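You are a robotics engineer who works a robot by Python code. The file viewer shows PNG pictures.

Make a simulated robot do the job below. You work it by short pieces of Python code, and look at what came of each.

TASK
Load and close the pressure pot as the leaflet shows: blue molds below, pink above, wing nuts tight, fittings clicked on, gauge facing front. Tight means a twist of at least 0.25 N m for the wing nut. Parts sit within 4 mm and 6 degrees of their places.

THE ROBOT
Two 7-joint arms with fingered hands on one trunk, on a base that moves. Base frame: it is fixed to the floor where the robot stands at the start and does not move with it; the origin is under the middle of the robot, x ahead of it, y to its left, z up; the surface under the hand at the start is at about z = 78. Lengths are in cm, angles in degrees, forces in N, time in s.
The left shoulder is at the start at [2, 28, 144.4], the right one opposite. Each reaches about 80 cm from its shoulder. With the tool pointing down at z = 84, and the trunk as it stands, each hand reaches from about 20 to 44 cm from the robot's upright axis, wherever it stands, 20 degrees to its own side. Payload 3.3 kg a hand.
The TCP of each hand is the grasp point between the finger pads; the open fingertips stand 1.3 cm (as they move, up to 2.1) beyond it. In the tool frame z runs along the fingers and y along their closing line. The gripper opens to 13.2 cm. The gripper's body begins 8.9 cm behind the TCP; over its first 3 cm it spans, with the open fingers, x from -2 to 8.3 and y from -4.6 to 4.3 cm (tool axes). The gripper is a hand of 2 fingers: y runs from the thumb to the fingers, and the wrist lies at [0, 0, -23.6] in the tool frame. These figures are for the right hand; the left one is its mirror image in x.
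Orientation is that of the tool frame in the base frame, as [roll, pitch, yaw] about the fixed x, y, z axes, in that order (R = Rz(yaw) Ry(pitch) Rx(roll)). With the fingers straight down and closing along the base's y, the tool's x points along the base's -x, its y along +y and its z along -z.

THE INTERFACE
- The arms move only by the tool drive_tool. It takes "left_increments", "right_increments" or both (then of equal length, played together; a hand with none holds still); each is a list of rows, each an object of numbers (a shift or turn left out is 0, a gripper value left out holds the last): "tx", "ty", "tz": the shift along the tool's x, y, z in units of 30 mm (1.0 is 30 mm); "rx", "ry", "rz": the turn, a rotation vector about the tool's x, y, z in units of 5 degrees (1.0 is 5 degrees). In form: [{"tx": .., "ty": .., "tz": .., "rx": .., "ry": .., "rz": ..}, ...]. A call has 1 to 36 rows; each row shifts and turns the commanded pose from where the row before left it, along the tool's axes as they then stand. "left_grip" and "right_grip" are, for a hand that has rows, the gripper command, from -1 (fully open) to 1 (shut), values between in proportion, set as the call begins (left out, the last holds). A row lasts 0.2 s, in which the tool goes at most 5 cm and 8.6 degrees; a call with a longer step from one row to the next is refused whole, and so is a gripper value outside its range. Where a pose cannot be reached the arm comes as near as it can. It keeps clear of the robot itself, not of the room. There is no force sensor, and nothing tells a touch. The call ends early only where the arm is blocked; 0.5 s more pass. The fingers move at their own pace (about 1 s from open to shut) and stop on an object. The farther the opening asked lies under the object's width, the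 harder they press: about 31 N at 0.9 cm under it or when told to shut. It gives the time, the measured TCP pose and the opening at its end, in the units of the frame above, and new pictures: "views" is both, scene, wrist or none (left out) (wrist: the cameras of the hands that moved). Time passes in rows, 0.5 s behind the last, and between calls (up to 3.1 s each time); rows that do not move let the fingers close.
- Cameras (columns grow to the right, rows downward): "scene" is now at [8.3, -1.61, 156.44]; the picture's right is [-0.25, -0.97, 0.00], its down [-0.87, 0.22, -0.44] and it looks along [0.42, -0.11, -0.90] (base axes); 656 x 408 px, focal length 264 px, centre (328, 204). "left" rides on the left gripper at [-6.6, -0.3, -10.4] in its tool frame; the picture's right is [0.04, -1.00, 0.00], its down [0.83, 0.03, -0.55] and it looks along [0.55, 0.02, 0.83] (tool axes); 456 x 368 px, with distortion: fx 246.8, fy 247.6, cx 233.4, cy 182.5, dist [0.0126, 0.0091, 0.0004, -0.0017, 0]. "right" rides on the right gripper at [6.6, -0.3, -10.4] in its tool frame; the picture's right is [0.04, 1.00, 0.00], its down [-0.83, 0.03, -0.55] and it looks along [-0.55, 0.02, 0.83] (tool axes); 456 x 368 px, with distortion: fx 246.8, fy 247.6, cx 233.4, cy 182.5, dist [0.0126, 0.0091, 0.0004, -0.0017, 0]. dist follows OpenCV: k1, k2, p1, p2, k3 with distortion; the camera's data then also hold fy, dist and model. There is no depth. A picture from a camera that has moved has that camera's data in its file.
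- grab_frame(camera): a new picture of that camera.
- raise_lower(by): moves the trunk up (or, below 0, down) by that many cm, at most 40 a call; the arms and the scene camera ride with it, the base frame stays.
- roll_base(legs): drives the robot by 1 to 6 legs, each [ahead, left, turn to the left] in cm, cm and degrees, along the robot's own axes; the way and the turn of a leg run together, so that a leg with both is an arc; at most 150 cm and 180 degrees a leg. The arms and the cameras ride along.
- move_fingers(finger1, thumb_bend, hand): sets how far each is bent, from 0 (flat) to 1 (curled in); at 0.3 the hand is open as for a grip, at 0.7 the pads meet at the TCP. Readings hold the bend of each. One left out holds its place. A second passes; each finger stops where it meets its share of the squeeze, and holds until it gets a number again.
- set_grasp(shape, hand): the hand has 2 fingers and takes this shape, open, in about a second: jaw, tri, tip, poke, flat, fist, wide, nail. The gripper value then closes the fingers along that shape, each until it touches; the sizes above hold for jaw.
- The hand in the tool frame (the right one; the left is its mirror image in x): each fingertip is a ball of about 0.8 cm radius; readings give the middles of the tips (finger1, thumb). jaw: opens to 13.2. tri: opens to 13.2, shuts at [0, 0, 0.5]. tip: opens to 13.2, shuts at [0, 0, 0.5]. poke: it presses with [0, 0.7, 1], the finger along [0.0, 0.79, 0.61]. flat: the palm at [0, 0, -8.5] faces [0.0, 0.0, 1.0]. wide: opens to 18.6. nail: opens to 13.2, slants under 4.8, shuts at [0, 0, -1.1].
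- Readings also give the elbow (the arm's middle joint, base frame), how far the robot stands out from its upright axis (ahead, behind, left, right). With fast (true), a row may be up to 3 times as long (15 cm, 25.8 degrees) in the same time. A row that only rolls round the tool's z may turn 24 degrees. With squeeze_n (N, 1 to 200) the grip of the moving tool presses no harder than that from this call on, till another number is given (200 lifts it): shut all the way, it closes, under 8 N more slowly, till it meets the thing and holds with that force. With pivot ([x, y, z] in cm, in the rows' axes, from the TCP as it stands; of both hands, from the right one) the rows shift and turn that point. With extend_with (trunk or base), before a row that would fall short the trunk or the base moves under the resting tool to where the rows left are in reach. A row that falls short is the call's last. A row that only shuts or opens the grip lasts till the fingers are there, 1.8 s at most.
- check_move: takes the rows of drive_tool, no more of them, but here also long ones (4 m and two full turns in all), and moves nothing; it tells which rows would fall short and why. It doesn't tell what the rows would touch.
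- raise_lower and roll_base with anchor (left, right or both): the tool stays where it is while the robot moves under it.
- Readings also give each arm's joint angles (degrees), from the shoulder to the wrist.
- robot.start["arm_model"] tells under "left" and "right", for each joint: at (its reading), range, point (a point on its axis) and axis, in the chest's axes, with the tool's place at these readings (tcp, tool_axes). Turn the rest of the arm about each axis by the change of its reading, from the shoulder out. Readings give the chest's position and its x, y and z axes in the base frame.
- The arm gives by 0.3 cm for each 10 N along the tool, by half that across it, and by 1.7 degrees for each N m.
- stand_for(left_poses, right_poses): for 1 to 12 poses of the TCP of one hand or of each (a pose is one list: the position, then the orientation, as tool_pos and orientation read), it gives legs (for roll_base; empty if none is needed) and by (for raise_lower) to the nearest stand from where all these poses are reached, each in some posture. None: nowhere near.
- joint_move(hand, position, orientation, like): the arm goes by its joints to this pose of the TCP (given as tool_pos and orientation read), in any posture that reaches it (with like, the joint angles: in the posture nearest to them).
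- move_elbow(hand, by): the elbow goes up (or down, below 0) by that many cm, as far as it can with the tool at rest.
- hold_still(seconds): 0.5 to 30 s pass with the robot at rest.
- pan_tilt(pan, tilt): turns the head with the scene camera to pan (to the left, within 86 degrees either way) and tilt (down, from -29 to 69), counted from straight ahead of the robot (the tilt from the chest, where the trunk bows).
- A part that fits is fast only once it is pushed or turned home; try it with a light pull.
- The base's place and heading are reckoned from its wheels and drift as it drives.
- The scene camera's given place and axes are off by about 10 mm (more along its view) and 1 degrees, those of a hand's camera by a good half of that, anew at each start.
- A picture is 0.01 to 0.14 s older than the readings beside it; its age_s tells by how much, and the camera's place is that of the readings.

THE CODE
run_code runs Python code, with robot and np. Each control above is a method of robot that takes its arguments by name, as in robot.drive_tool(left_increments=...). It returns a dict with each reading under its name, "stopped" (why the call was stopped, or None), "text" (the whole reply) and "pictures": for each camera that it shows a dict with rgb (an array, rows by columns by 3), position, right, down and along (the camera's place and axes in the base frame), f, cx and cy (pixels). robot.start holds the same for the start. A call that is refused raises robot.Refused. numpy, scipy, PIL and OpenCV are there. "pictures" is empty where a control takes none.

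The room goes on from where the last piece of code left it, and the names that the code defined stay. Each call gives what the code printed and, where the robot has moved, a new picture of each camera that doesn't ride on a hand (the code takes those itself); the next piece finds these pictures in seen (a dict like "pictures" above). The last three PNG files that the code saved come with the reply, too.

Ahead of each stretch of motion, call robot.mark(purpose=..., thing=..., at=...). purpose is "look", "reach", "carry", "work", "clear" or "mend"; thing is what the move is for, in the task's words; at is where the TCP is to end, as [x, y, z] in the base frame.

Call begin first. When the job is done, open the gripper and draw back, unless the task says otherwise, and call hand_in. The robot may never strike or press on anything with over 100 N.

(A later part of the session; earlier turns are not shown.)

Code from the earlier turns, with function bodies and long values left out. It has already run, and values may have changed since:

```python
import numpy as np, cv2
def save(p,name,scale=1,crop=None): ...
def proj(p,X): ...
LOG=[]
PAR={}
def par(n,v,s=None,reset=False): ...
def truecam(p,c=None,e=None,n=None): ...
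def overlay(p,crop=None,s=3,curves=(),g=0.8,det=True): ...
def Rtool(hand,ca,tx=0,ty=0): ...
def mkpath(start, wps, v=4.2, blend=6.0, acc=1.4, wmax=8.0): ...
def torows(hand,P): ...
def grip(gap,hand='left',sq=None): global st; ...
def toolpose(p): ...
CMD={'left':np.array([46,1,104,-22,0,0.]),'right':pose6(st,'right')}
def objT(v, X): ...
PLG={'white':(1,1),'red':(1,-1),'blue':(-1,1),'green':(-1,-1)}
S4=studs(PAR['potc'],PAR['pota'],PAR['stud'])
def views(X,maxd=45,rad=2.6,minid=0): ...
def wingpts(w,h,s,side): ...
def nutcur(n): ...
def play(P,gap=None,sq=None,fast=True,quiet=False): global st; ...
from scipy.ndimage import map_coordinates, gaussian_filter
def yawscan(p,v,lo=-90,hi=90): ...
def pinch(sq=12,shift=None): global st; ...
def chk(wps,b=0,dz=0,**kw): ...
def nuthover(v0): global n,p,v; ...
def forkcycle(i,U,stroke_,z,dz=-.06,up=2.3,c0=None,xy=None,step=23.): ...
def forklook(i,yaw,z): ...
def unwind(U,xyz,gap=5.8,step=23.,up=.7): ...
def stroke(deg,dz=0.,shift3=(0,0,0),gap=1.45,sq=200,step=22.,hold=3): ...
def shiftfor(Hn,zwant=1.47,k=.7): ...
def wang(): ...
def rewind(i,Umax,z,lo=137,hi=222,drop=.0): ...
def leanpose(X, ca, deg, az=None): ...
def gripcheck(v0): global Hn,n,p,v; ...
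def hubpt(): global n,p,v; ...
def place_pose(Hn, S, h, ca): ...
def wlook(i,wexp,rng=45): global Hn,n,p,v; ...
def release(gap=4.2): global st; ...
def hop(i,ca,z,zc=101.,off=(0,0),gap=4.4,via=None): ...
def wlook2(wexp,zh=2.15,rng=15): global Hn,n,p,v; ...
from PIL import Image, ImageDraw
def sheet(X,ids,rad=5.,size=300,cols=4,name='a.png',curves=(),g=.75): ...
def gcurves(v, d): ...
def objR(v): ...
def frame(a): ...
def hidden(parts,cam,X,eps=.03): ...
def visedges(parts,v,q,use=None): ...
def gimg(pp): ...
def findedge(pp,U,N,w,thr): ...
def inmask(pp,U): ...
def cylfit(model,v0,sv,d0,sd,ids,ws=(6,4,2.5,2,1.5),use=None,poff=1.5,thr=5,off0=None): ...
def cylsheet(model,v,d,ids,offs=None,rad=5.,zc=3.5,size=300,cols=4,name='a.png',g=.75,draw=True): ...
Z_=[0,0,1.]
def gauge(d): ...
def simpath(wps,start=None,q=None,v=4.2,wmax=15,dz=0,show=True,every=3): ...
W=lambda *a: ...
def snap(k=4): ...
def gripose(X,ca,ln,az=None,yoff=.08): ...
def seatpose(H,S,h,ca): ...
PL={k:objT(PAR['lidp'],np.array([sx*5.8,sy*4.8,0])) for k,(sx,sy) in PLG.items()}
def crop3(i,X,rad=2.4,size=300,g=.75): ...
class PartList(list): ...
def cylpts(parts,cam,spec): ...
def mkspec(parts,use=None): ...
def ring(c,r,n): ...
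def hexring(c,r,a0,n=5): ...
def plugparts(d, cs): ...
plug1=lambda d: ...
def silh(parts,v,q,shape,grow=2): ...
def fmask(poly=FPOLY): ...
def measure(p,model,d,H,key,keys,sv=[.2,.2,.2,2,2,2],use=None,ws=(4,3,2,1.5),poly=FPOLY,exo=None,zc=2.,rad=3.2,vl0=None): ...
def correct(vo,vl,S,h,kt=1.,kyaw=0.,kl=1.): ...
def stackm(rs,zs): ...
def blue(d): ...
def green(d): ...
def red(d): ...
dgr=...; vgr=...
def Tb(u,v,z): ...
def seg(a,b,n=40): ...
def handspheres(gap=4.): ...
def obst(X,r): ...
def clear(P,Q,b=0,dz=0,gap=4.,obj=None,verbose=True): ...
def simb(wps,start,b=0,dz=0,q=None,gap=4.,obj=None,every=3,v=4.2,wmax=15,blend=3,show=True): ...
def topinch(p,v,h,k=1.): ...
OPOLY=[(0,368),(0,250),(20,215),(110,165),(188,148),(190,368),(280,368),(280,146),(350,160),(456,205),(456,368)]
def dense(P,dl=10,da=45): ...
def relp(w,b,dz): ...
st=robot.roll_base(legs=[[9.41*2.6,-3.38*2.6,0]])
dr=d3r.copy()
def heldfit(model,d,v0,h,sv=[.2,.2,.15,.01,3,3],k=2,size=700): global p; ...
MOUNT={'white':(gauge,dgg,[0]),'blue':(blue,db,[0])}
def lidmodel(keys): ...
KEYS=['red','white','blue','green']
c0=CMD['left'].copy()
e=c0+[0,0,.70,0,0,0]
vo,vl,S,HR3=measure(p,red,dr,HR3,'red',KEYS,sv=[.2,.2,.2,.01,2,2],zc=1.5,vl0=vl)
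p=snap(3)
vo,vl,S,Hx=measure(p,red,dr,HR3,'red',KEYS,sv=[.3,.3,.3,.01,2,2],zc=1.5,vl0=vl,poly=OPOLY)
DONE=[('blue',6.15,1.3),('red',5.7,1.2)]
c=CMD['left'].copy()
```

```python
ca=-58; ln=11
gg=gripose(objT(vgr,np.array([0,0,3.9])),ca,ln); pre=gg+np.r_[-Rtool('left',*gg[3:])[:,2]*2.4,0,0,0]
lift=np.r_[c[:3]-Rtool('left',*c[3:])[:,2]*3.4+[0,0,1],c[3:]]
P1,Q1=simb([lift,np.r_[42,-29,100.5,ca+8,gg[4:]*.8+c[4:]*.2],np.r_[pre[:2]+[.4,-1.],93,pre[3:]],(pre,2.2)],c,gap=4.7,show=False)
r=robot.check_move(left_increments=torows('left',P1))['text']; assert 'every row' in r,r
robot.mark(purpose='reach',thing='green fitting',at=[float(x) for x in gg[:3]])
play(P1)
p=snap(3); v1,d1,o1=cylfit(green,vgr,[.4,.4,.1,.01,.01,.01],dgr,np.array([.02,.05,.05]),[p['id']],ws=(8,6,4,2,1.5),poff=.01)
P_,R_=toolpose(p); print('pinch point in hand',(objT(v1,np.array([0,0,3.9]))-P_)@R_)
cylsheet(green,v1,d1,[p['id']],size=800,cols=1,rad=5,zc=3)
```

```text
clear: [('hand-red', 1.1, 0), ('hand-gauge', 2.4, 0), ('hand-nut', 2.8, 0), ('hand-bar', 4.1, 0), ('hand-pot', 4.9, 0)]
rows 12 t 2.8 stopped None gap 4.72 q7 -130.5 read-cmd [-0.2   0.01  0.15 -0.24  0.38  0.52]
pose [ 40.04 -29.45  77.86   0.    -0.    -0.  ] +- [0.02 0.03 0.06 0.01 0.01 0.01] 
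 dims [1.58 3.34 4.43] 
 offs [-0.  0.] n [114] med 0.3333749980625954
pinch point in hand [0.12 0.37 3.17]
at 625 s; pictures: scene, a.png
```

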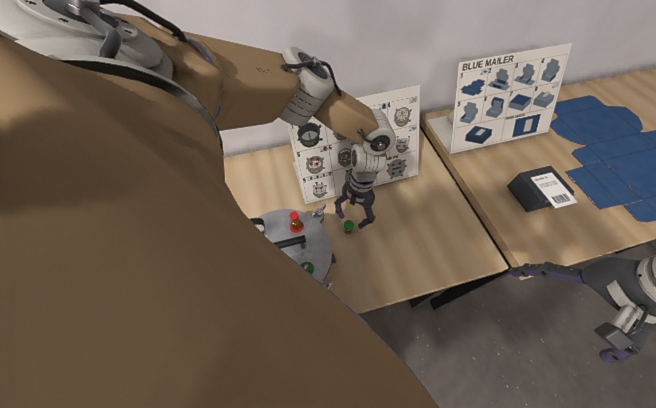

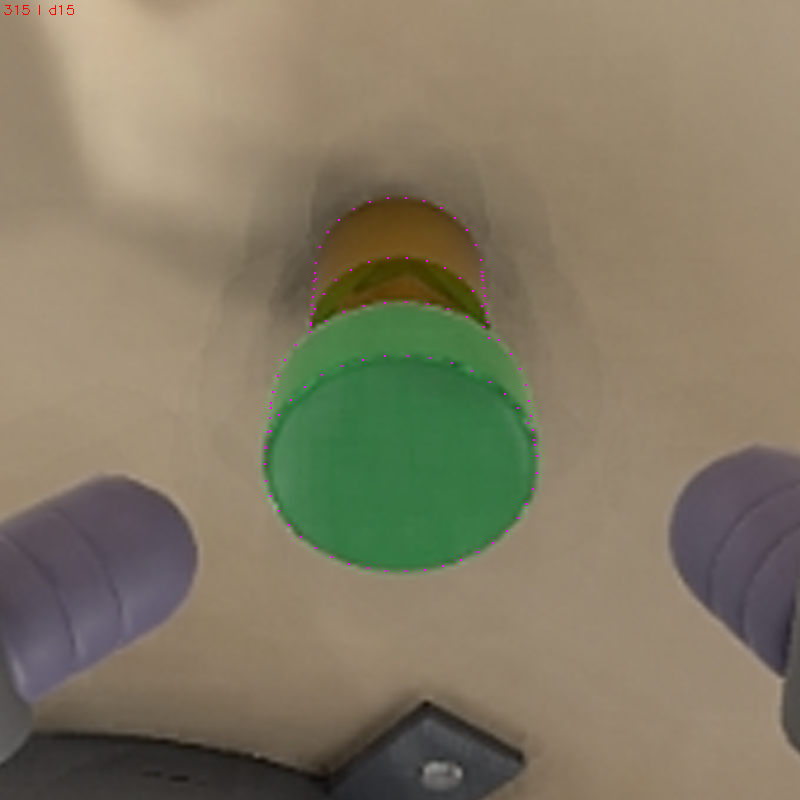

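```python
hg=3.96; c0=CMD['left'].copy(); e=topinch(p,v1,hg); R=Rtool('left',*c0[3:]); dl=(e-c0)[:3]@R
play(np.array([c0+np.r_[R@(dl*[a,a,b_]),0,0,0] for a,b_ in((0,0),(.5,.15),(.9,.5),(1,.85),(1,1))]),gap=4.3)
p=snap(3); v2,d2,o2=cylfit(green,v1,[.3,.3,.12,.01,.01,.01],d1,np.array([.02,.04,.04]),[p['id']],ws=(6,4,2,1.5),poff=.01)
P_,R_=toolpose(p); o=(objT(v2,np.array([0,0,hg]))-P_)@R_; print('pinch point in hand',o,'world offset from ball line',R_@(o-[0,.07,.47]),st['left_fingertips'])
cylsheet(green,v2,d2,[p['id']],size=800,cols=1,rad=4,zc=3)
```

```text
rows 4 t 1.0 stopped None gap 4.47 q7 -132.8 read-cmd [-0.25  0.08  0.09 -0.14  0.37  0.54]
pose [ 40.14 -29.54  77.82   0.    -0.    -0.  ] +- [0.01 0.02 0.05 0.01 0.01 0.01] 
 dims [1.59 3.38 4.38] 
 offs [-0.  0.] n [115] med 0.28298643520325734
pinch point in hand [-0.1   0.15  0.29] world offset from ball line [ 0.14 -0.07  0.15] [[0.0, 2.87, 0.53], [-0.01, -2.99, 0.39]]
at 626 s; pictures: scene, a.png
```

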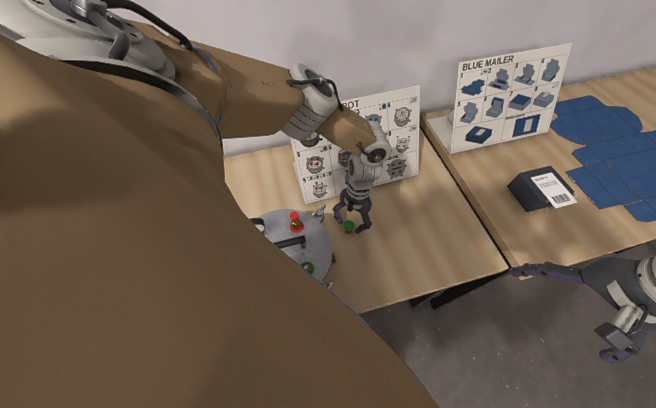

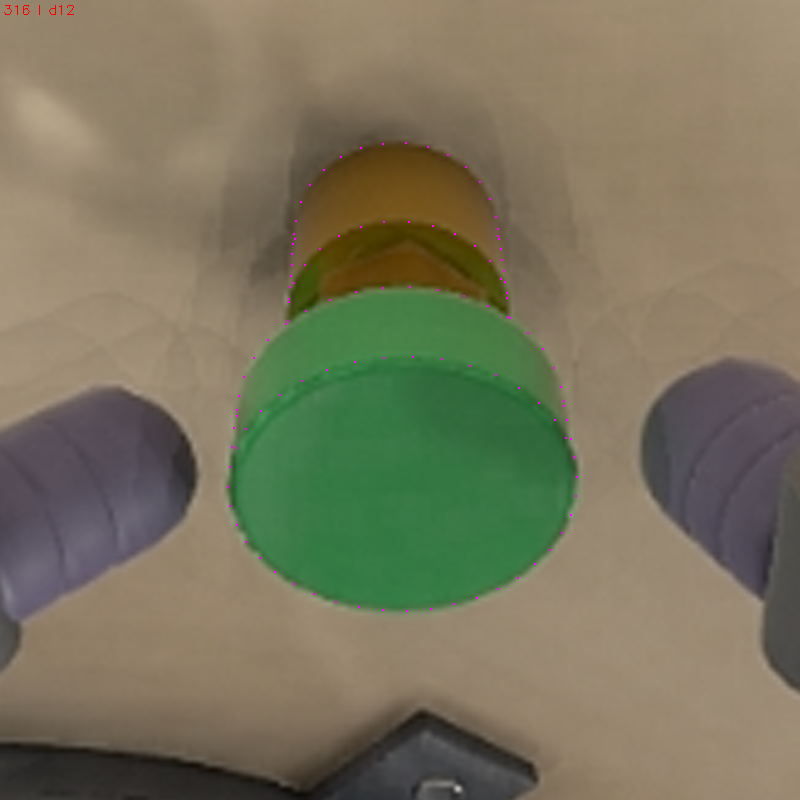

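```python
dgr=d2.copy(); c0=CMD['left'].copy(); e=c0+[.12,-.06,.13,0,0,0]
play(np.array([c0,e]))
p=snap(2); v3,_,_=cylfit(green,v2,[.3,.3,.12,.01,.01,.01],dgr,np.full(3,1e-3),[p['id']],ws=(4,2,1.5),poff=.01)
P_,R_=toolpose(p); o=(objT(v3,np.array([0,0,hg]))-P_)@R_; wo=R_@(o-[0,.07,.47]); print('pinch point in hand',o,'world offset from ball line',wo)
if np.abs(wo).max()<.13:
    pinch(24); v4,HGr=heldfit(green,dgr,v3,hg)
```

```text
rows 1 t 1.2 stopped None gap 4.45 q7 -132.7 read-cmd [-0.32  0.02  0.14 -0.14  0.29  0.49]
pose [ 40.08 -29.53  77.93   0.    -0.    -0.  ] +- [0.01 0.01 0.02 0.01 0.01 0.01] 
 dims [1.59 3.38 4.38] 
 offs [-0.  0.] n [115] med 0.32113716304003975
pinch point in hand [-0.02  0.06  0.44] world offset from ball line [ 0.   -0.03  0.03]
pinch gap 2.71 628.4
pose [ 40.13 -29.58  77.95   0.     0.04   0.51] +- [0.01 0.01 0.02 0.01 0.15 0.15] 
 dims [1.59 3.38 4.38] 
 offs [-0.  0.] n [115] med 0.3214466259324676
pinch point in hand [-0.09  0.11  0.38] world offset from ball line [ 0.01 -0.04  0.05] [[-0.06, 2.14, 0.47], [-0.06, -2.05, 0.4]] 628.4
at 628 s; pictures: scene, a.png
```

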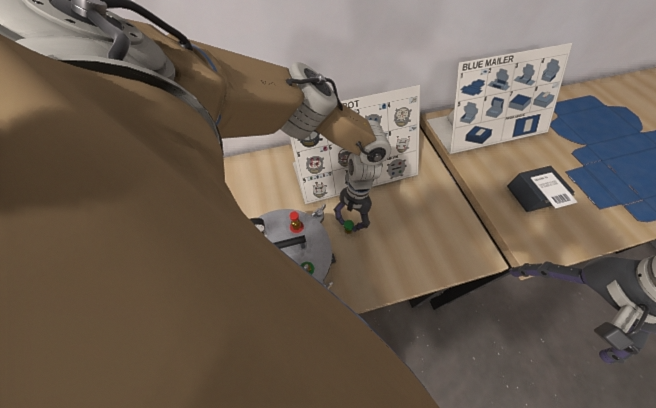

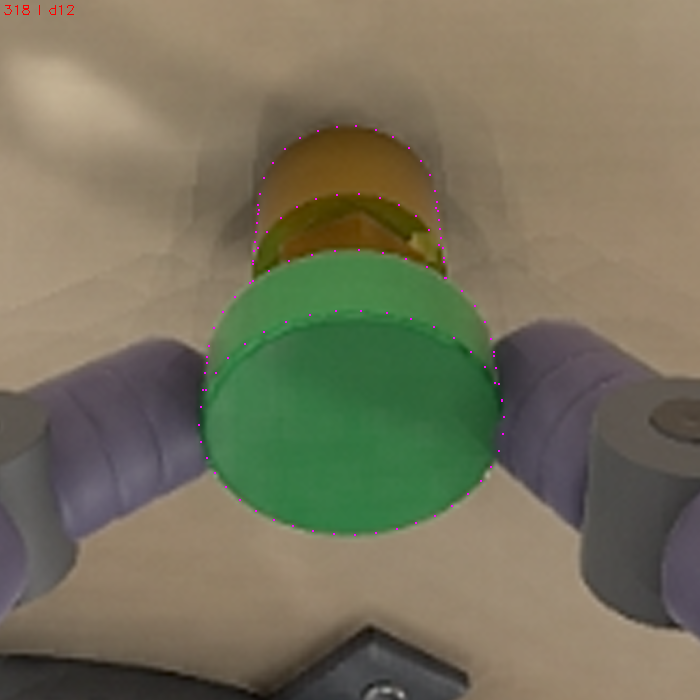

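```python
c=CMD['left'].copy(); cap=-55
g1=place_pose(HGr,PL['green'],2.75,cap); g1[:2]+=[.12,.1]
wps=[c+[-.3,-.3,6,0,0,0],np.r_[37,-28.5,97.5,c[3:]],np.r_[32.5,-20,101.8,g1[3:]],g1+[.2,-1.4,1.5,0,0,0],(g1,1.6)]
P3,Q3=simb(wps,c,gap=2.7,obj=HGr,every=2)
r=robot.check_move(left_increments=torows('left',P3))['text']; assert 'every row' in r,r
robot.mark(purpose='carry',thing='green fitting',at=[float(x) for x in g1[:3]-[0,0,2.05]])
play(P3)
KEYS=['green','blue','red','white']
p=snap(); vo,vl,S,HG2=measure(p,green,dgr,HGr,'green',KEYS,sv=[.2,.2,.2,.01,2,2],zc=1.5); print(HG2[0],HGr[0])
Xl=visedges(lidmodel(KEYS)(None),vl,truecam(p))[1]; save(overlay(p,None,2,g=.9,det=False,curves=[Xl[inmask(p,proj(truecam(p),Xl))]]),'b.png')
```

```text
[[  40.  -30.   82.  -58.   54.   23. -105.   42.  -53.    6. -134.    0.   44.  -20.  126.]
 [  40.  -30.   86.  -58.   58.   30. -102.   57.  -58.    0. -129.    0.   47.  -20.  129.]
 [  38.  -29.   93.  -58.   65.   38.  -98.   81.  -68.   -5. -115.    0.   51.  -19.  133.]
 [  35.  -25.   99.  -57.   69.   44.  -95.  105.  -76.   -9.  -96.    0.   53.  -18.  135.]
 [  32.  -18.  102.  -55.   68.   46.  -95.  128.  -79.  -14.  -74.    0.   54.  -17.  135.]
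 [  30.  -13.  101.  -55.   63.   45.  -99.  138.  -80.  -24.  -63.    0.   53.  -17.  133.]
 [  30.  -12.  100.  -55.   61.   44. -100.  137.  -79.  -26.  -64.    0.   53.  -16.  132.]]
   clear: [('obj-table', -0.8, 0), ('obj-pot', 2.1, 11), ('obj-bar', 2.4, 9), ('hand-table', 2.8, 0), ('obj-nut', 2.9, 11), ('hand-bar', 3.0, 9), ('hand-nut', 3.1, 4)]
rows 11 t 3.3 stopped None gap 2.69 q7 -61.7 read-cmd [-0.08  0.23  0.35 -0.24  0.09  0.49]
pose [ 29.82 -11.57  95.91   2.88  -0.31   1.08] +- [0.01 0.01 0.02 0.01 0.15 0.14] 
 dims [1.59 3.38 4.38] 
 offs [0. 0.] n [115] med 0.31450926660555534
pose [ 36.39  -8.01  92.93 -11.09   0.04   0.13] +- [0.01 0.01 0.01 0.07 0.11 0.18] 
 dims [0.] 
 offs [0. 0.] n [102] med 0.23348678313296067
>> foot - plug (world) [0.04 0.04 2.96] along plug axis: lateral [ 0.04  0.04 -0.  ] tilt vec deg [0.95 0.35] yaw diff 14.0 read-cmd [-0.08  0.23  0.35 -0.24  0.09  0.49]
[-0.88  0.07  4.24] [-0.85  0.1   4.26]
at 632 s; pictures: scene, a.png, b.png
```

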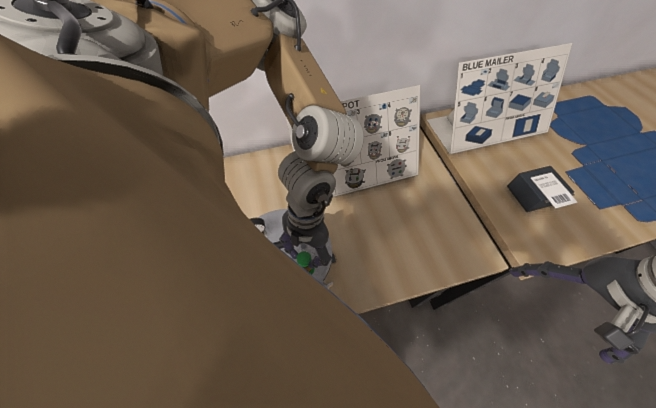

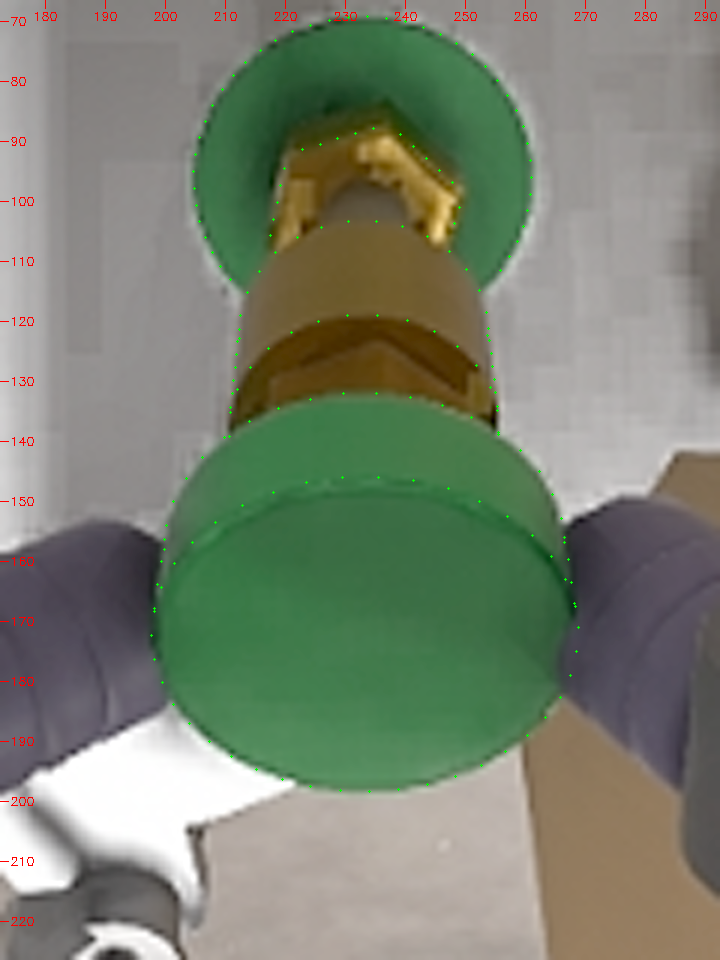

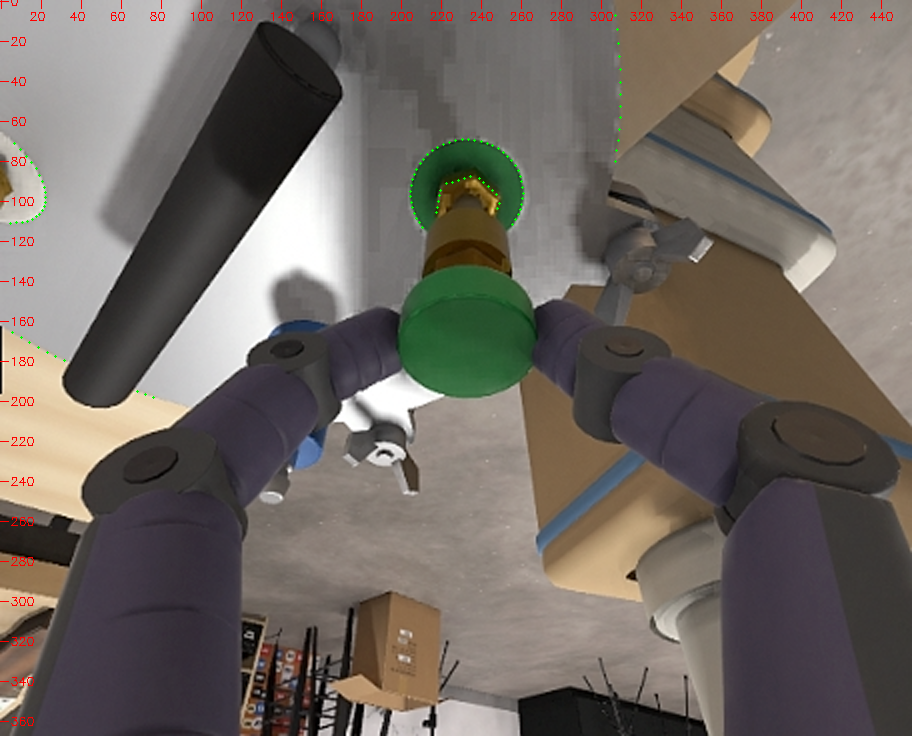

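```python
c0=CMD['left'].copy(); e=correct(vo,vl,S,1.6,kt=.8,kl=.8); print(e-c0)
play(np.array([c0,c0+(e-c0)*[1,1,.25,1,1,1],c0+(e-c0)*[1,1,.65,1,1,1],e]))
p=snap(3); vo,vl,S,HG2=measure(p,green,dgr,HG2,'green',KEYS,sv=[.2,.2,.2,.01,2,2],zc=1.5,vl0=vl); print(HG2[0])
```

```text
[-0.09 -0.05 -1.36  0.07  0.27 -0.75]
rows 3 t 0.9 stopped None gap 2.69 q7 -62.7 read-cmd [-0.27  0.15  0.21 -0.19 -0.07  0.38]
pose [ 29.81 -11.84  94.55   2.79  -0.06   0.12] +- [0.01 0.01 0.02 0.01 0.16 0.15] 
 dims [1.59 3.38 4.38] 
 offs [-0.  0.] n [115] med 0.34592876224912766
pose [ 36.48  -8.25  92.93 -11.28   0.04  -0.08] +- [0.01 0.01 0.01 0.08 0.13 0.18] 
 dims [-0.] 
 offs [ 0. -0.] n [80] med 0.23319380268430717
>> foot - plug (world) [-0.04 -0.01  1.64] along plug axis: lateral [-0.04 -0.01 -0.  ] tilt vec deg [0.2 0.1] yaw diff 14.1 read-cmd [-0.27  0.15  0.21 -0.19 -0.07  0.38]
[-0.88  0.06  4.23]
at 633 s; pictures: scene, a.png
```

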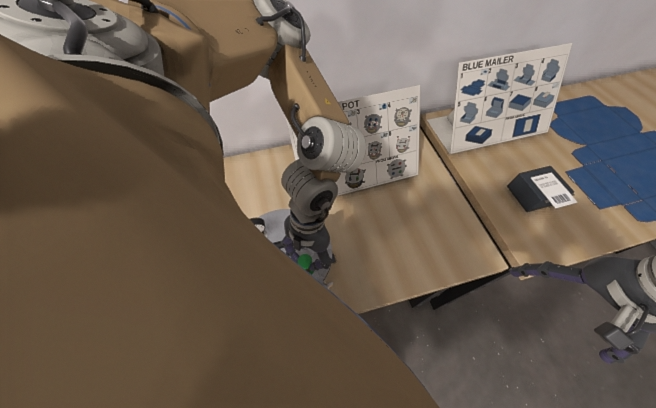

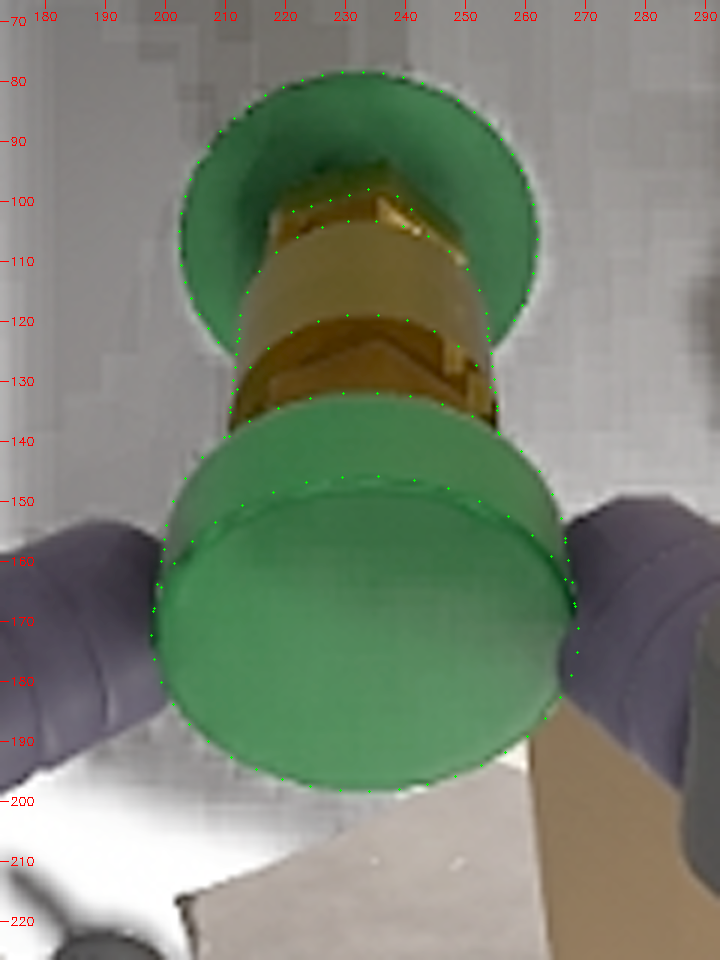

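```python
robot.mark(purpose='work',thing='green fitting',at=[30.3,-12.3,97.7])
c0=CMD['left'].copy(); e=c0+[.04,.01,-(1.64-.71+.48),0,0,0]
play(np.array([c0+(e-c0)*f for f in(0,.25,.55,.82,1)]))
p=snap(3); vo,vl,S,HG2=measure(p,green,dgr,HG2,'green',KEYS,sv=[.2,.2,.2,.01,2,2],zc=1.5,vl0=vl); print(HG2[0],st['left_fingertips'])
```

```text
rows 4 t 1.1 stopped None gap 2.73 q7 -66.1 read-cmd [-0.3   0.06  0.57 -0.3  -0.    0.28]
pose [ 29.75 -11.79  93.7    2.85  -0.33  -0.46] +- [0.01 0.01 0.02 0.01 0.19 0.16] 
 dims [1.59 3.38 4.38] 
 offs [-0.  0.] n [115] med 0.4519620094638543
pose [ 36.37  -8.2   93.03 -10.92   0.01  -0.03] +- [0.02 0.03 0.03 0.33 0.24 0.29] 
 dims [0.] 
 offs [0. 0.] n [58] med 0.23930805389489954
>> foot - plug (world) [-0.01  0.02  0.68] along plug axis: lateral [-0.01  0.02 -0.  ] tilt vec deg [-0.42  0.35] yaw diff 13.8 read-cmd [-0.3   0.06  0.57 -0.3  -0.    0.28]
[-0.86  0.11  4.12] [[-0.07, 2.12, 0.43], [-0.04, -1.92, 0.42]]
at 634 s; pictures: scene, a.png
```

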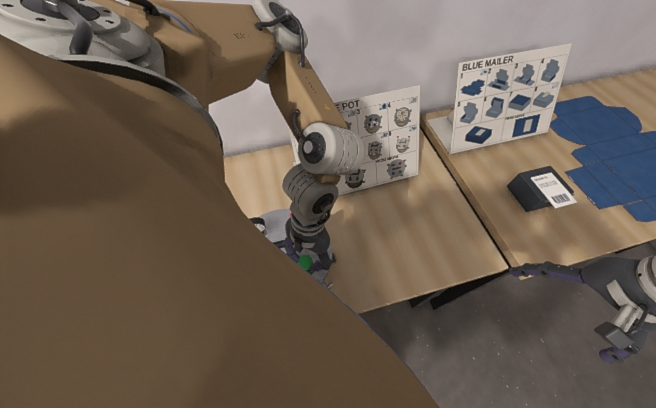

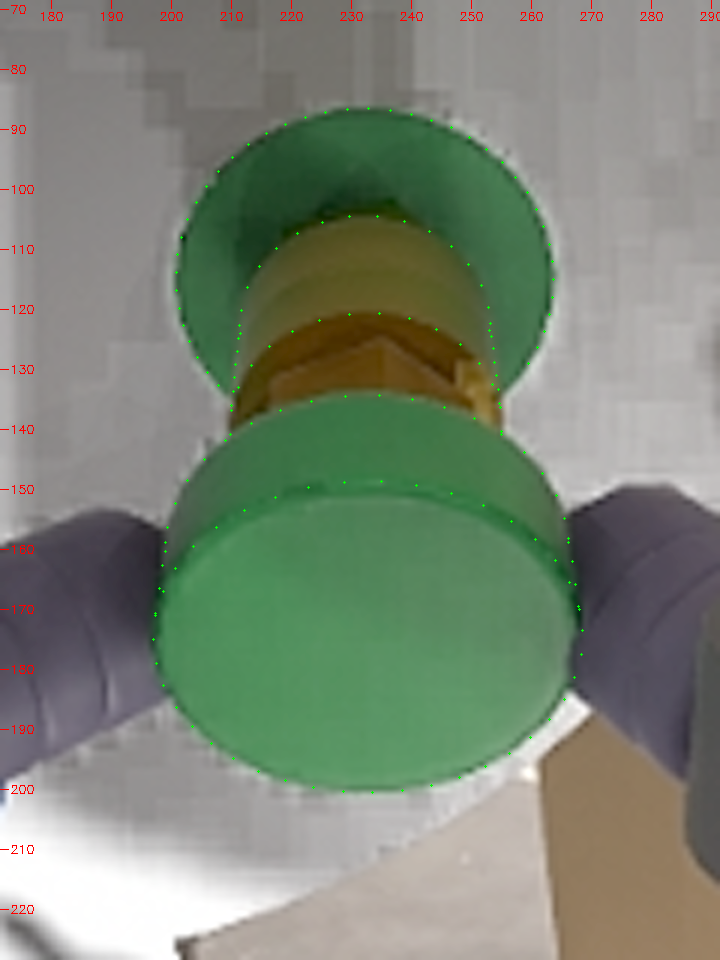

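```python
c0=CMD['left'].copy(); e=c0+[0,0,.78,0,0,0]
play(np.array([c0,c0+(e-c0)*.55,e]))
p=snap(3); vo,vl,S,HG2=measure(p,green,dgr,HG2,'green',KEYS,sv=[.2,.2,.2,.01,2,2],zc=1.5,vl0=vl); print(HG2[0],st['left_fingertips'])
```

```text
rows 2 t 0.7 stopped None gap 2.7 q7 -65.1 read-cmd [-0.14  0.11  0.04 -0.3  -0.    0.28]
pose [ 29.82 -11.74  93.59   2.87  -1.61  -1.06] +- [0.01 0.02 0.02 0.01 0.19 0.17] 
 dims [1.59 3.38 4.38] 
 offs [ 0. -0.] n [115] med 0.7287159396268708
pose [ 36.42  -8.13  92.96 -10.75  -0.03   0.09] +- [0.02 0.03 0.03 0.33 0.26 0.3 ] 
 dims [-0.] 
 offs [0. 0.] n [59] med 0.21930762277435673
>> foot - plug (world) [-0.01  0.02  0.61] along plug axis: lateral [-0.01  0.02  0.  ] tilt vec deg [-1.15  1.59] yaw diff 13.6 read-cmd [-0.14  0.11  0.04 -0.3  -0.    0.28]
[-0.89  0.07  4.36] [[0.04, 2.1, 0.53], [0.01, -2.0, 0.46]]
at 634 s; pictures: scene, a.png
```

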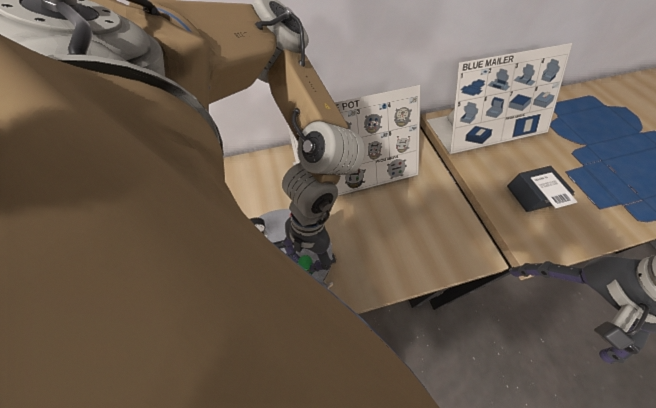

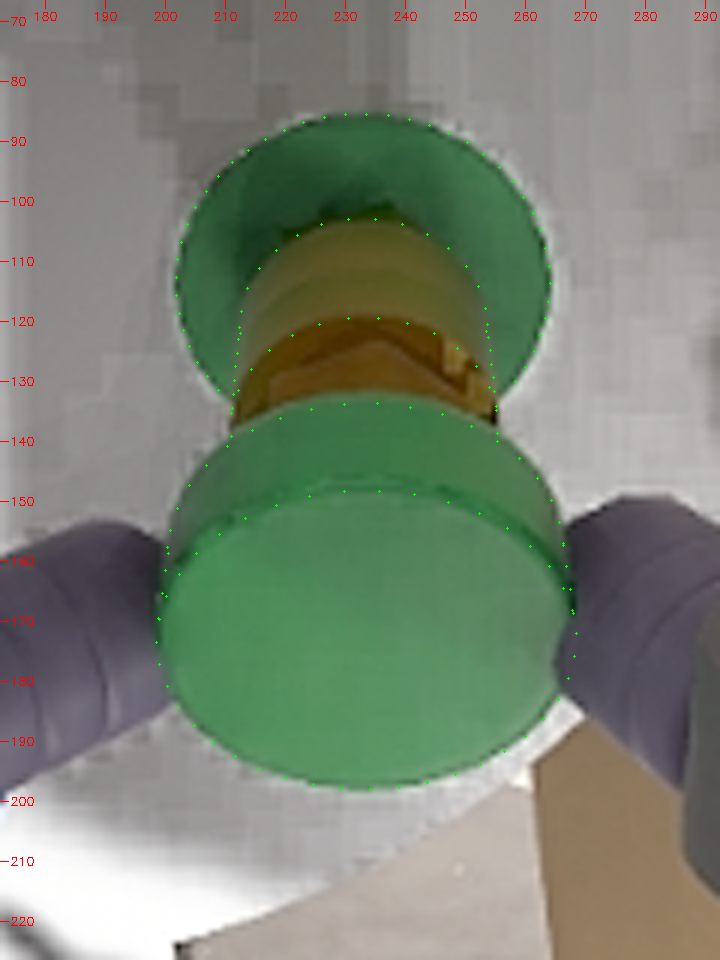

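```python
robot.mark(purpose='clear',thing='green fitting',at=[28.,-27.,108.])
pB=p; vlB=vl.copy(); PB,RB=toolpose(pB); zb=(objT(vlB,np.array([-5.8,-4.8,0]))-PB)@RB
grip(4.9,sq=200)
p=snap(3); vo,vl,S,Hx=measure(p,green,dgr,(HG2[0],HGr[1]),'green',KEYS,sv=[.3,.3,.3,.01,1,1],zc=1.5,vl0=vl,poly=OPOLY)
P_,R_=toolpose(p); print('plug in hand before',zb,'after',(S-P_)@R_)
```

```text
t=635.6 left [ 29.58 -11.73  98.27 -55.15   9.23   5.82] gap 5.0 tips [[-0.01, 3.34, 0.48], [0.04, -3.25, 0.37]] q [67.6, 40.8, -113.2, 134.8, -68.6, -28.7, -64.7] elbow [52.17, -18.46, 133.48] chest z 143.23 
pose [ 29.83 -11.66  93.69   2.94   0.26  -0.37] +- [0.01 0.01 0.02 0.01 0.17 0.15] 
 dims [1.59 3.38 4.38] 
 offs [-0.  0.] n [113] med 0.3653245069418896
pose [ 36.45  -8.09  92.99 -11.09  -0.02  -0.13] +- [0.01 0.01 0.02 0.16 0.17 0.13] 
 dims [-0.] 
 offs [ 0. -0.] n [87] med 0.2651041779955088
>> foot - plug (world) [-0.    0.03  0.72] along plug axis: lateral [-0.    0.03 -0.  ] tilt vec deg [-0.24 -0.28] yaw diff 14.0 read-cmd [-0.3  -0.01  0.23 -0.19 -0.15  0.32]
plug in hand before [-1.02  0.06  4.95] after [-0.98  0.09  5.23]
at 636 s; pictures: scene, a.png
```

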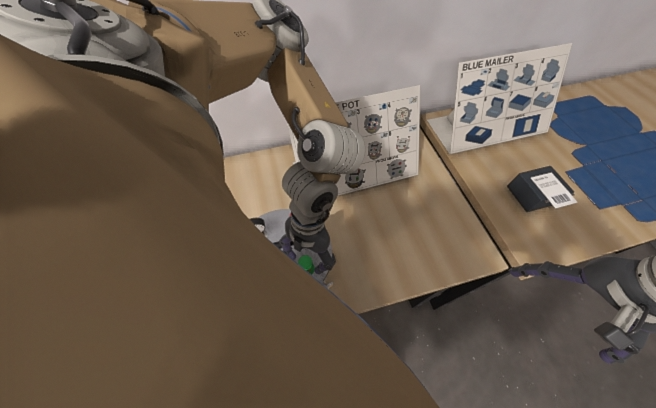

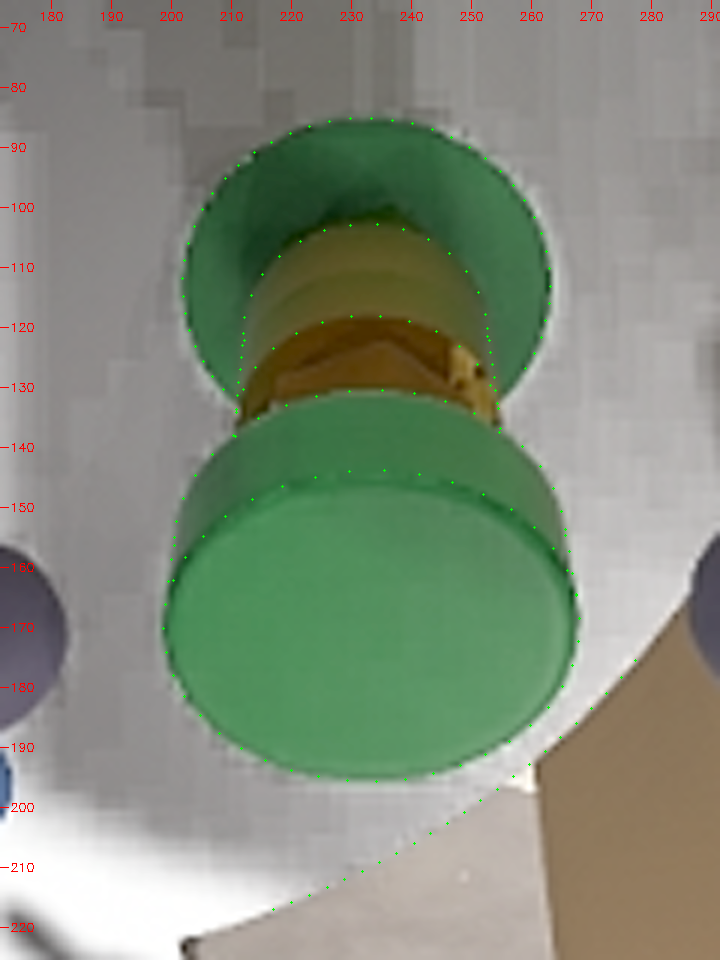

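```python
MOUNT['green']=(green,dgr,[0]); DONE.append(('green',4.45,1.6))
c=CMD['left'].copy(); lift=np.r_[c[:3]+[.5,-.8,4.6],c[3:]]; fin=leanpose(np.array([33.,-30.,107.]),-92,24)
Pa=mkpath(c,[lift],v=3,blend=1); Pb,Qb=simb([fin],lift,gap=17,show=False)
r=robot.check_move(left_increments=torows('left',np.r_[Pa,Pb[1:]]))['text']; assert 'every row' in r,r
robot.mark(purpose='clear',thing='pressure pot',at=[33.,-30.,107.])
play(Pa); play(Pb,gap=18.6,sq=200)
p=snap(6); pF=p; q=dict(p); q['rgb']=p['A'].astype(np.uint8)
im=np.array(overlay(q,(80,40,400,300),3,g=.8,det=False)); Image.fromarray(im).save('a.png'); Image.fromarray(im[::-1,::-1]).save('b.png')
```

```text
clear: [('hand-bar', 3.3, 0), ('hand-red', 3.7, 2), ('hand-gauge', 3.7, 0)]
rows 4 t 1.4 stopped None gap 4.93 q7 -56.8 read-cmd [-0.24  0.04  0.09 -0.19 -0.15  0.32]
rows 7 t 1.8 stopped None gap 18.63 q7 -126.2 read-cmd [-0.25  0.14  0.06 -0.42 -0.08  0.47]
at 639 s; pictures: scene, a.png, b.png
```

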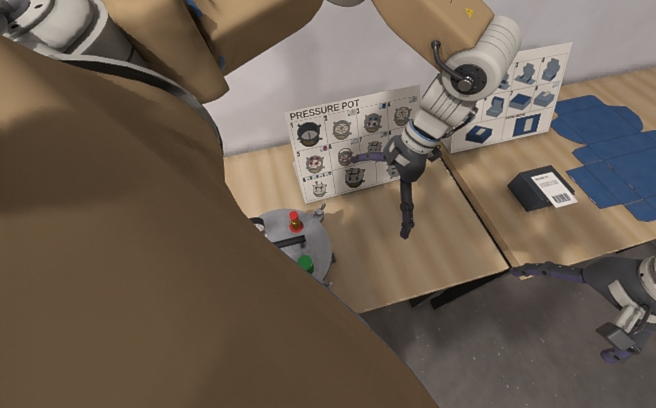

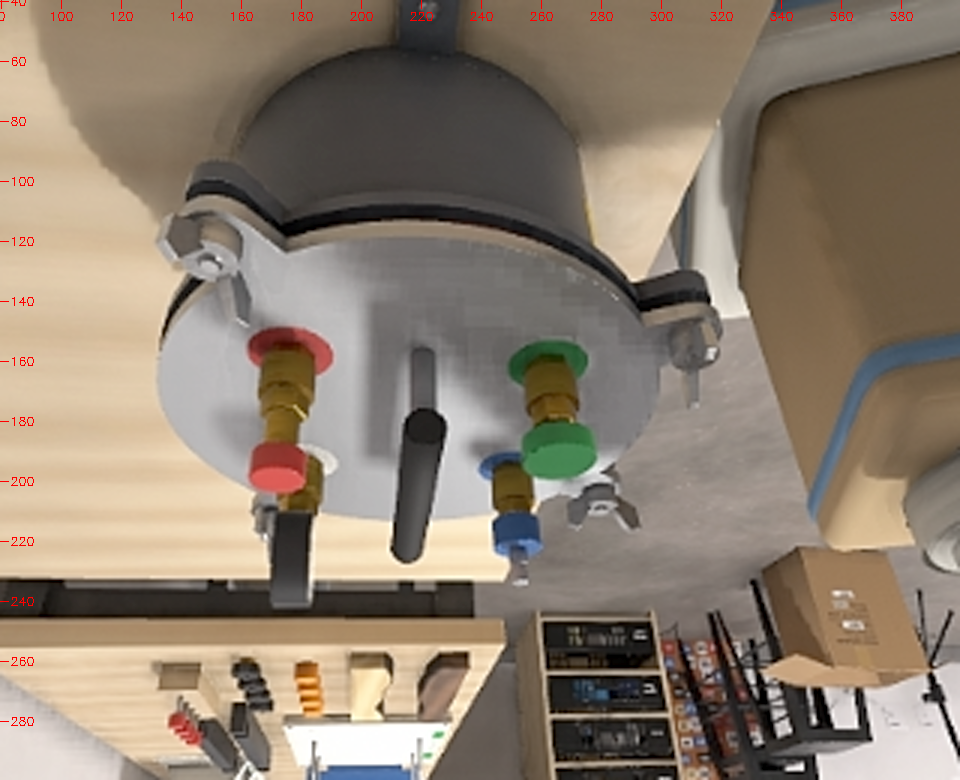

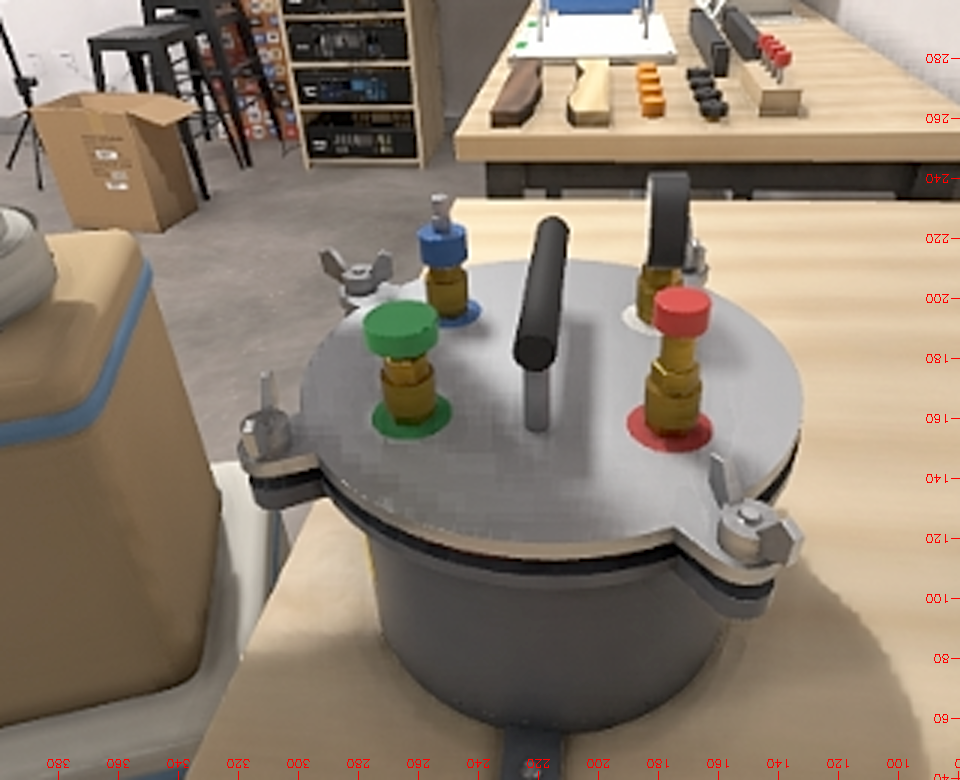

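```python
pF.pop('ex',None); KEYS=['green','blue','red','white']
vl,_,_=cylfit(lidmodel(KEYS),PAR['lidp'].copy(),[.4,.4,.3,.6,.6,.6],np.zeros(1),[1e-3],[pF['id']],ws=(4,3,2,1.5),poff=.01,thr=2.5)
q=truecam(pF); cur=[]
for k,(mod,dd,use) in MOUNT.items():
    S=objT(vl,np.array([PLG[k][0]*5.8,PLG[k][1]*4.8,.71])); v0=np.r_[S,vl[3:]]
    vv,_,_=cylfit(mod,v0,[.02,.02,.4,3 if k=='white' else .01,1,1],dd,np.full(len(dd),1e-3),[pF['id']],ws=(3,2,1.5),poff=.01,use=[0,2] if k=='white' else None)
    print('==',k,'foot over hex %.2f'%(vv[2]-S[2]),'yaw diff %.1f'%(vv[3]-vl[3]),'tilt',vv[4:]-vl[4:]); cur.append(visedges(mod(dd),vv,q)[1])
pp=dict(pF); pp['rgb']=pF['A'].astype(np.uint8)
for i,y0 in ((1,100.9),(2,162.5),(3,90.4),(0,75.8)):
    X=objT(vl,(np.r_[S4[i][:2],PAR['lidp'][2]]-PAR['lidp'][:3])@objR(PAR['lidp'])[1]); v=np.r_[X+[0,0,.08],y0,0,0]
    print('nut',i,'left at',y0,'now',np.round(yawscan(pp,v,-30,30)[:2],1)); par('fin%d'%i,v,np.ones(6),reset=True); cur+=nutcur('fin%d'%i)
im=np.array(overlay(pp,(120,85,330,250),5,curves=cur,g=.8,det=False)); Image.fromarray(im[::-1,::-1]).save('a.png')
late=[(i,round(d)) for d,i,u in views(np.r_[S4[0][:2],94.5],30,minid=283)]; print(late)
ims=[crop3(i,np.r_[S4[0][:2],94.5],3.5) for i,d in late[:12:3]]; Image.fromarray(np.hstack(ims)).save('b.png')
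for i,d in late[::3]:
    pp2=dict(LOG[i]); pp2['rgb']=LOG[i].get('A',LOG[i]['rgb']).astype(np.uint8); print('BL in',i,np.round(yawscan(pp2,np.r_[S4[0][:2],93.05,75.8,0,0],-30,30)[:2],1))
```

```text
pose [ 36.56  -8.1   93.01 -11.39  -0.16  -0.07] +- [0.01 0.02 0.01 0.07 0.06 0.06] 
 dims [0.] 
 offs [ 0. -0.] n [504] med 0.2810513982468287
pose [ 43.21  -4.54  93.82 -11.66  -0.04  -0.4 ] +- [0.02 0.02 0.03 0.39 0.83 0.29] 
 dims [1.19 1.62 0.98 2.81 4.92 2.39 0.87 0.01] 
 offs [-0. -0.] n [150] med 0.5618522954757581
== white foot over hex 0.10 yaw diff -0.3 tilt [ 0.12 -0.33]
pose [ 31.82  -2.24  93.69 -11.39  -0.99   0.01] +- [0.01 0.02 0.03 0.01 0.69 0.26] 
 dims [1.29 2.65 4.18 0.43 6.12] 
 offs [ 0. -0.] n [144] med 0.47376445278332735
== blue foot over hex -0.01 yaw diff -0.0 tilt [-0.82  0.07]
pose [ 41.3  -13.94  93.71 -11.39  -0.29  -0.22] +- [0.01 0.02 0.03 0.01 0.49 0.26] 
 dims [1.08 4.47 5.66 0.69] 
 offs [-0.  0.] n [116] med 0.40934420764985896
== red foot over hex -0.04 yaw diff -0.0 tilt [-0.13 -0.16]
pose [ 29.93 -11.65  93.7  -11.39  -0.91  -0.23] +- [0.01 0.02 0.02 0.01 0.41 0.27] 
 dims [1.59 3.38 4.38] 
 offs [-0.  0.] n [124] med 0.29976718310428846
== green foot over hex -0.02 yaw diff -0.0 tilt [-0.75 -0.16]
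nut 1 left at 100.9 now [105.4   4.6]
nut 2 left at 162.5 now [176.    5.3]
nut 3 left at 90.4 now [90.4  4. ]
nut 0 left at 75.8 now [71.3  6.1]
[(297, 23)]
BL in 297 [81.8  2.6]
at 639 s; pictures: a.png, b.png
```

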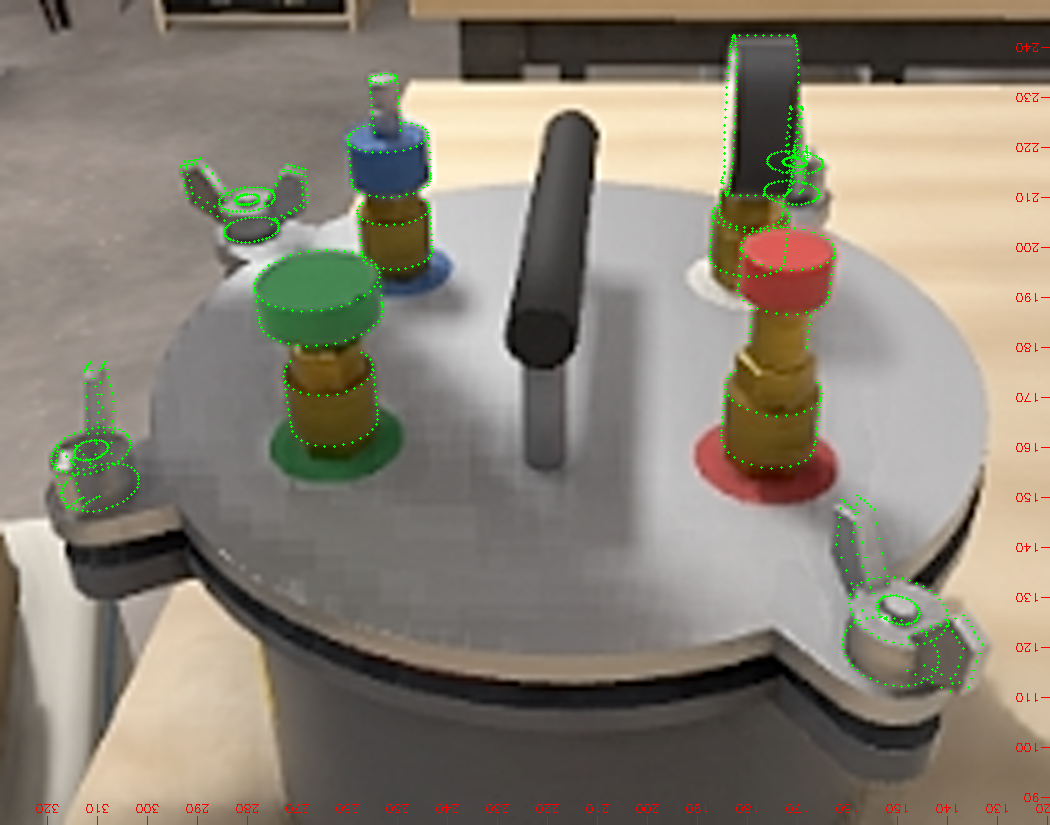

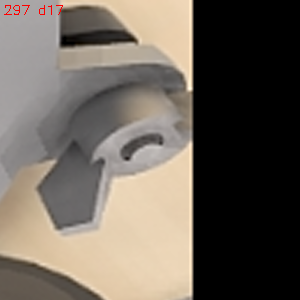

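```python
def nutedges(v):
    Xs=[];Ts=[]
    for s in(-1,1):
        Wa,Wb=wingpts(PAR['Nwing'],PAR['Nhub'],s,1),wingpts(PAR['Nwing'],PAR['Nhub'],s,-1)
        segs=[(Wq[k],Wq[k+1]) for Wq in(Wa,Wb) for k in(0,1,2,3)]+[(Wa[k],Wb[k]) for k in(1,2,3)]
        for a,b_ in segs:
            n_=max(2,int(np.linalg.norm(a-b_)*6)); Xs.append(np.linspace(a,b_,n_+2)[1:-1]); Ts.append(np.tile((b_-a)/np.linalg.norm(b_-a),(n_,1)))
    for z,r_ in((1.21,.99),(1.21,.43)): X,T=ring([0,0,z],r_,int(r_*30)); Xs.append(X); Ts.append(T)
    return np.concatenate(Xs),np.concatenate(Ts)
from scipy.spatial import ConvexHull
HULLS=[ConvexHull(np.r_[wingpts(PAR['Nwing'],PAR['Nhub'],s,1),wingpts(PAR['Nwing'],PAR['Nhub'],s,-1)]).equations for s in(-1,1)]
XN,TN=nutedges(None)
def nutscore(pp,v):
    q=truecam(pp); o,R=objR(v); cam=(q['position']-o)@R; hid=hidden([([0,0,.6],Z_,.99,.605)],cam,XN); D=cam-XN; D/=np.linalg.norm(D,axis=1)[:,None]; Y=XN[:,None]+np.arange(.08,5,.08)[None,:,None]*D[:,None]
    for Hq in HULLS: hid|=((Y@Hq[:,:3].T+Hq[:,3]).max(-1)<-.02).any(1)
    X=XN[~hid]@R.T+o; U=proj(q,X); Tn=proj(q,X+.01*TN[~hid]@R.T)-U; Tn/=np.linalg.norm(Tn,axis=1)[:,None]+1e-12; N=np.c_[Tn[:,1],-Tn[:,0]]; return U,N
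def nutyaw(pp,i,y0):
    G=gimg(pp); gy,gx=np.gradient(G,axis=(0,1)); out=[]; dd=np.arange(-3,3.01,.5); SH=np.array([(a,b_) for a in dd for b_ in dd])
    for y in y0+np.arange(-21,22,1.5):
        U,N=nutscore(pp,np.r_[S4[i][:2],93.05,y,0,0]); ok=(U[:,0]>4)&(U[:,0]<451)&(U[:,1]>4)&(U[:,1]<363); U,N=U[ok],N[ok]; Us=U[None]+SH[:,None]
        g=np.sqrt(sum((map_coordinates(gx[...,c],[Us[...,1],Us[...,0]],order=1)*N[:,0]+map_coordinates(gy[...,c],[Us[...,1],Us[...,0]],order=1)*N[:,1])**2 for c in range(3))); s=np.sqrt(g).mean(1); out.append((s.max(),y,SH[s.argmax()]))
    return max(out,key=lambda a:a[0])
for i,y0 in ((1,100.9),(2,162.5),(3,90.4),(0,75.8)):
    L_=[(j,round(d)) for d,j,u in views(np.r_[S4[i][:2],94.5],45,minid=280) if 25<u[0]<430 and 25<u[1]<340]; L_=sorted(L_)[-8:]
    print(i,y0,[(j,d,round(float(r_[1]),1),round(float(r_[0]),1)) for j,d in L_ for r_ in [nutyaw(LOG[j],i,y0)]])
```

```text
1 100.9 [(298, 32, 103.9, 6.1), (299, 31, 103.9, 5.4), (300, 31, 103.9, 5.4), (301, 31, 103.9, 5.8), (312, 13, 109.9, 3.5), (313, 13, 108.4, 3.5), (314, 13, 111.4, 3.5), (324, 28, 106.9, 5.0)]
2 162.5 [(312, 32, 143.0, 2.0), (313, 32, 143.0, 2.1), (314, 32, 176.0, 2.0), (319, 25, 161.0, 7.2), (320, 24, 161.0, 6.8), (321, 24, 162.5, 6.7), (322, 24, 161.0, 6.8), (323, 24, 161.0, 6.9)]
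3 90.4 [(309, 30, 111.4, 2.3), (314, 29, 106.9, 4.6), (319, 18, 90.4, 3.4), (320, 17, 88.9, 3.2), (321, 16, 88.9, 3.1), (322, 16, 88.9, 3.1), (323, 17, 84.4, 3.0), (324, 34, 91.9, 4.2)]
0 75.8 []
at 639 s; pictures: none, as the robot has not moved
```

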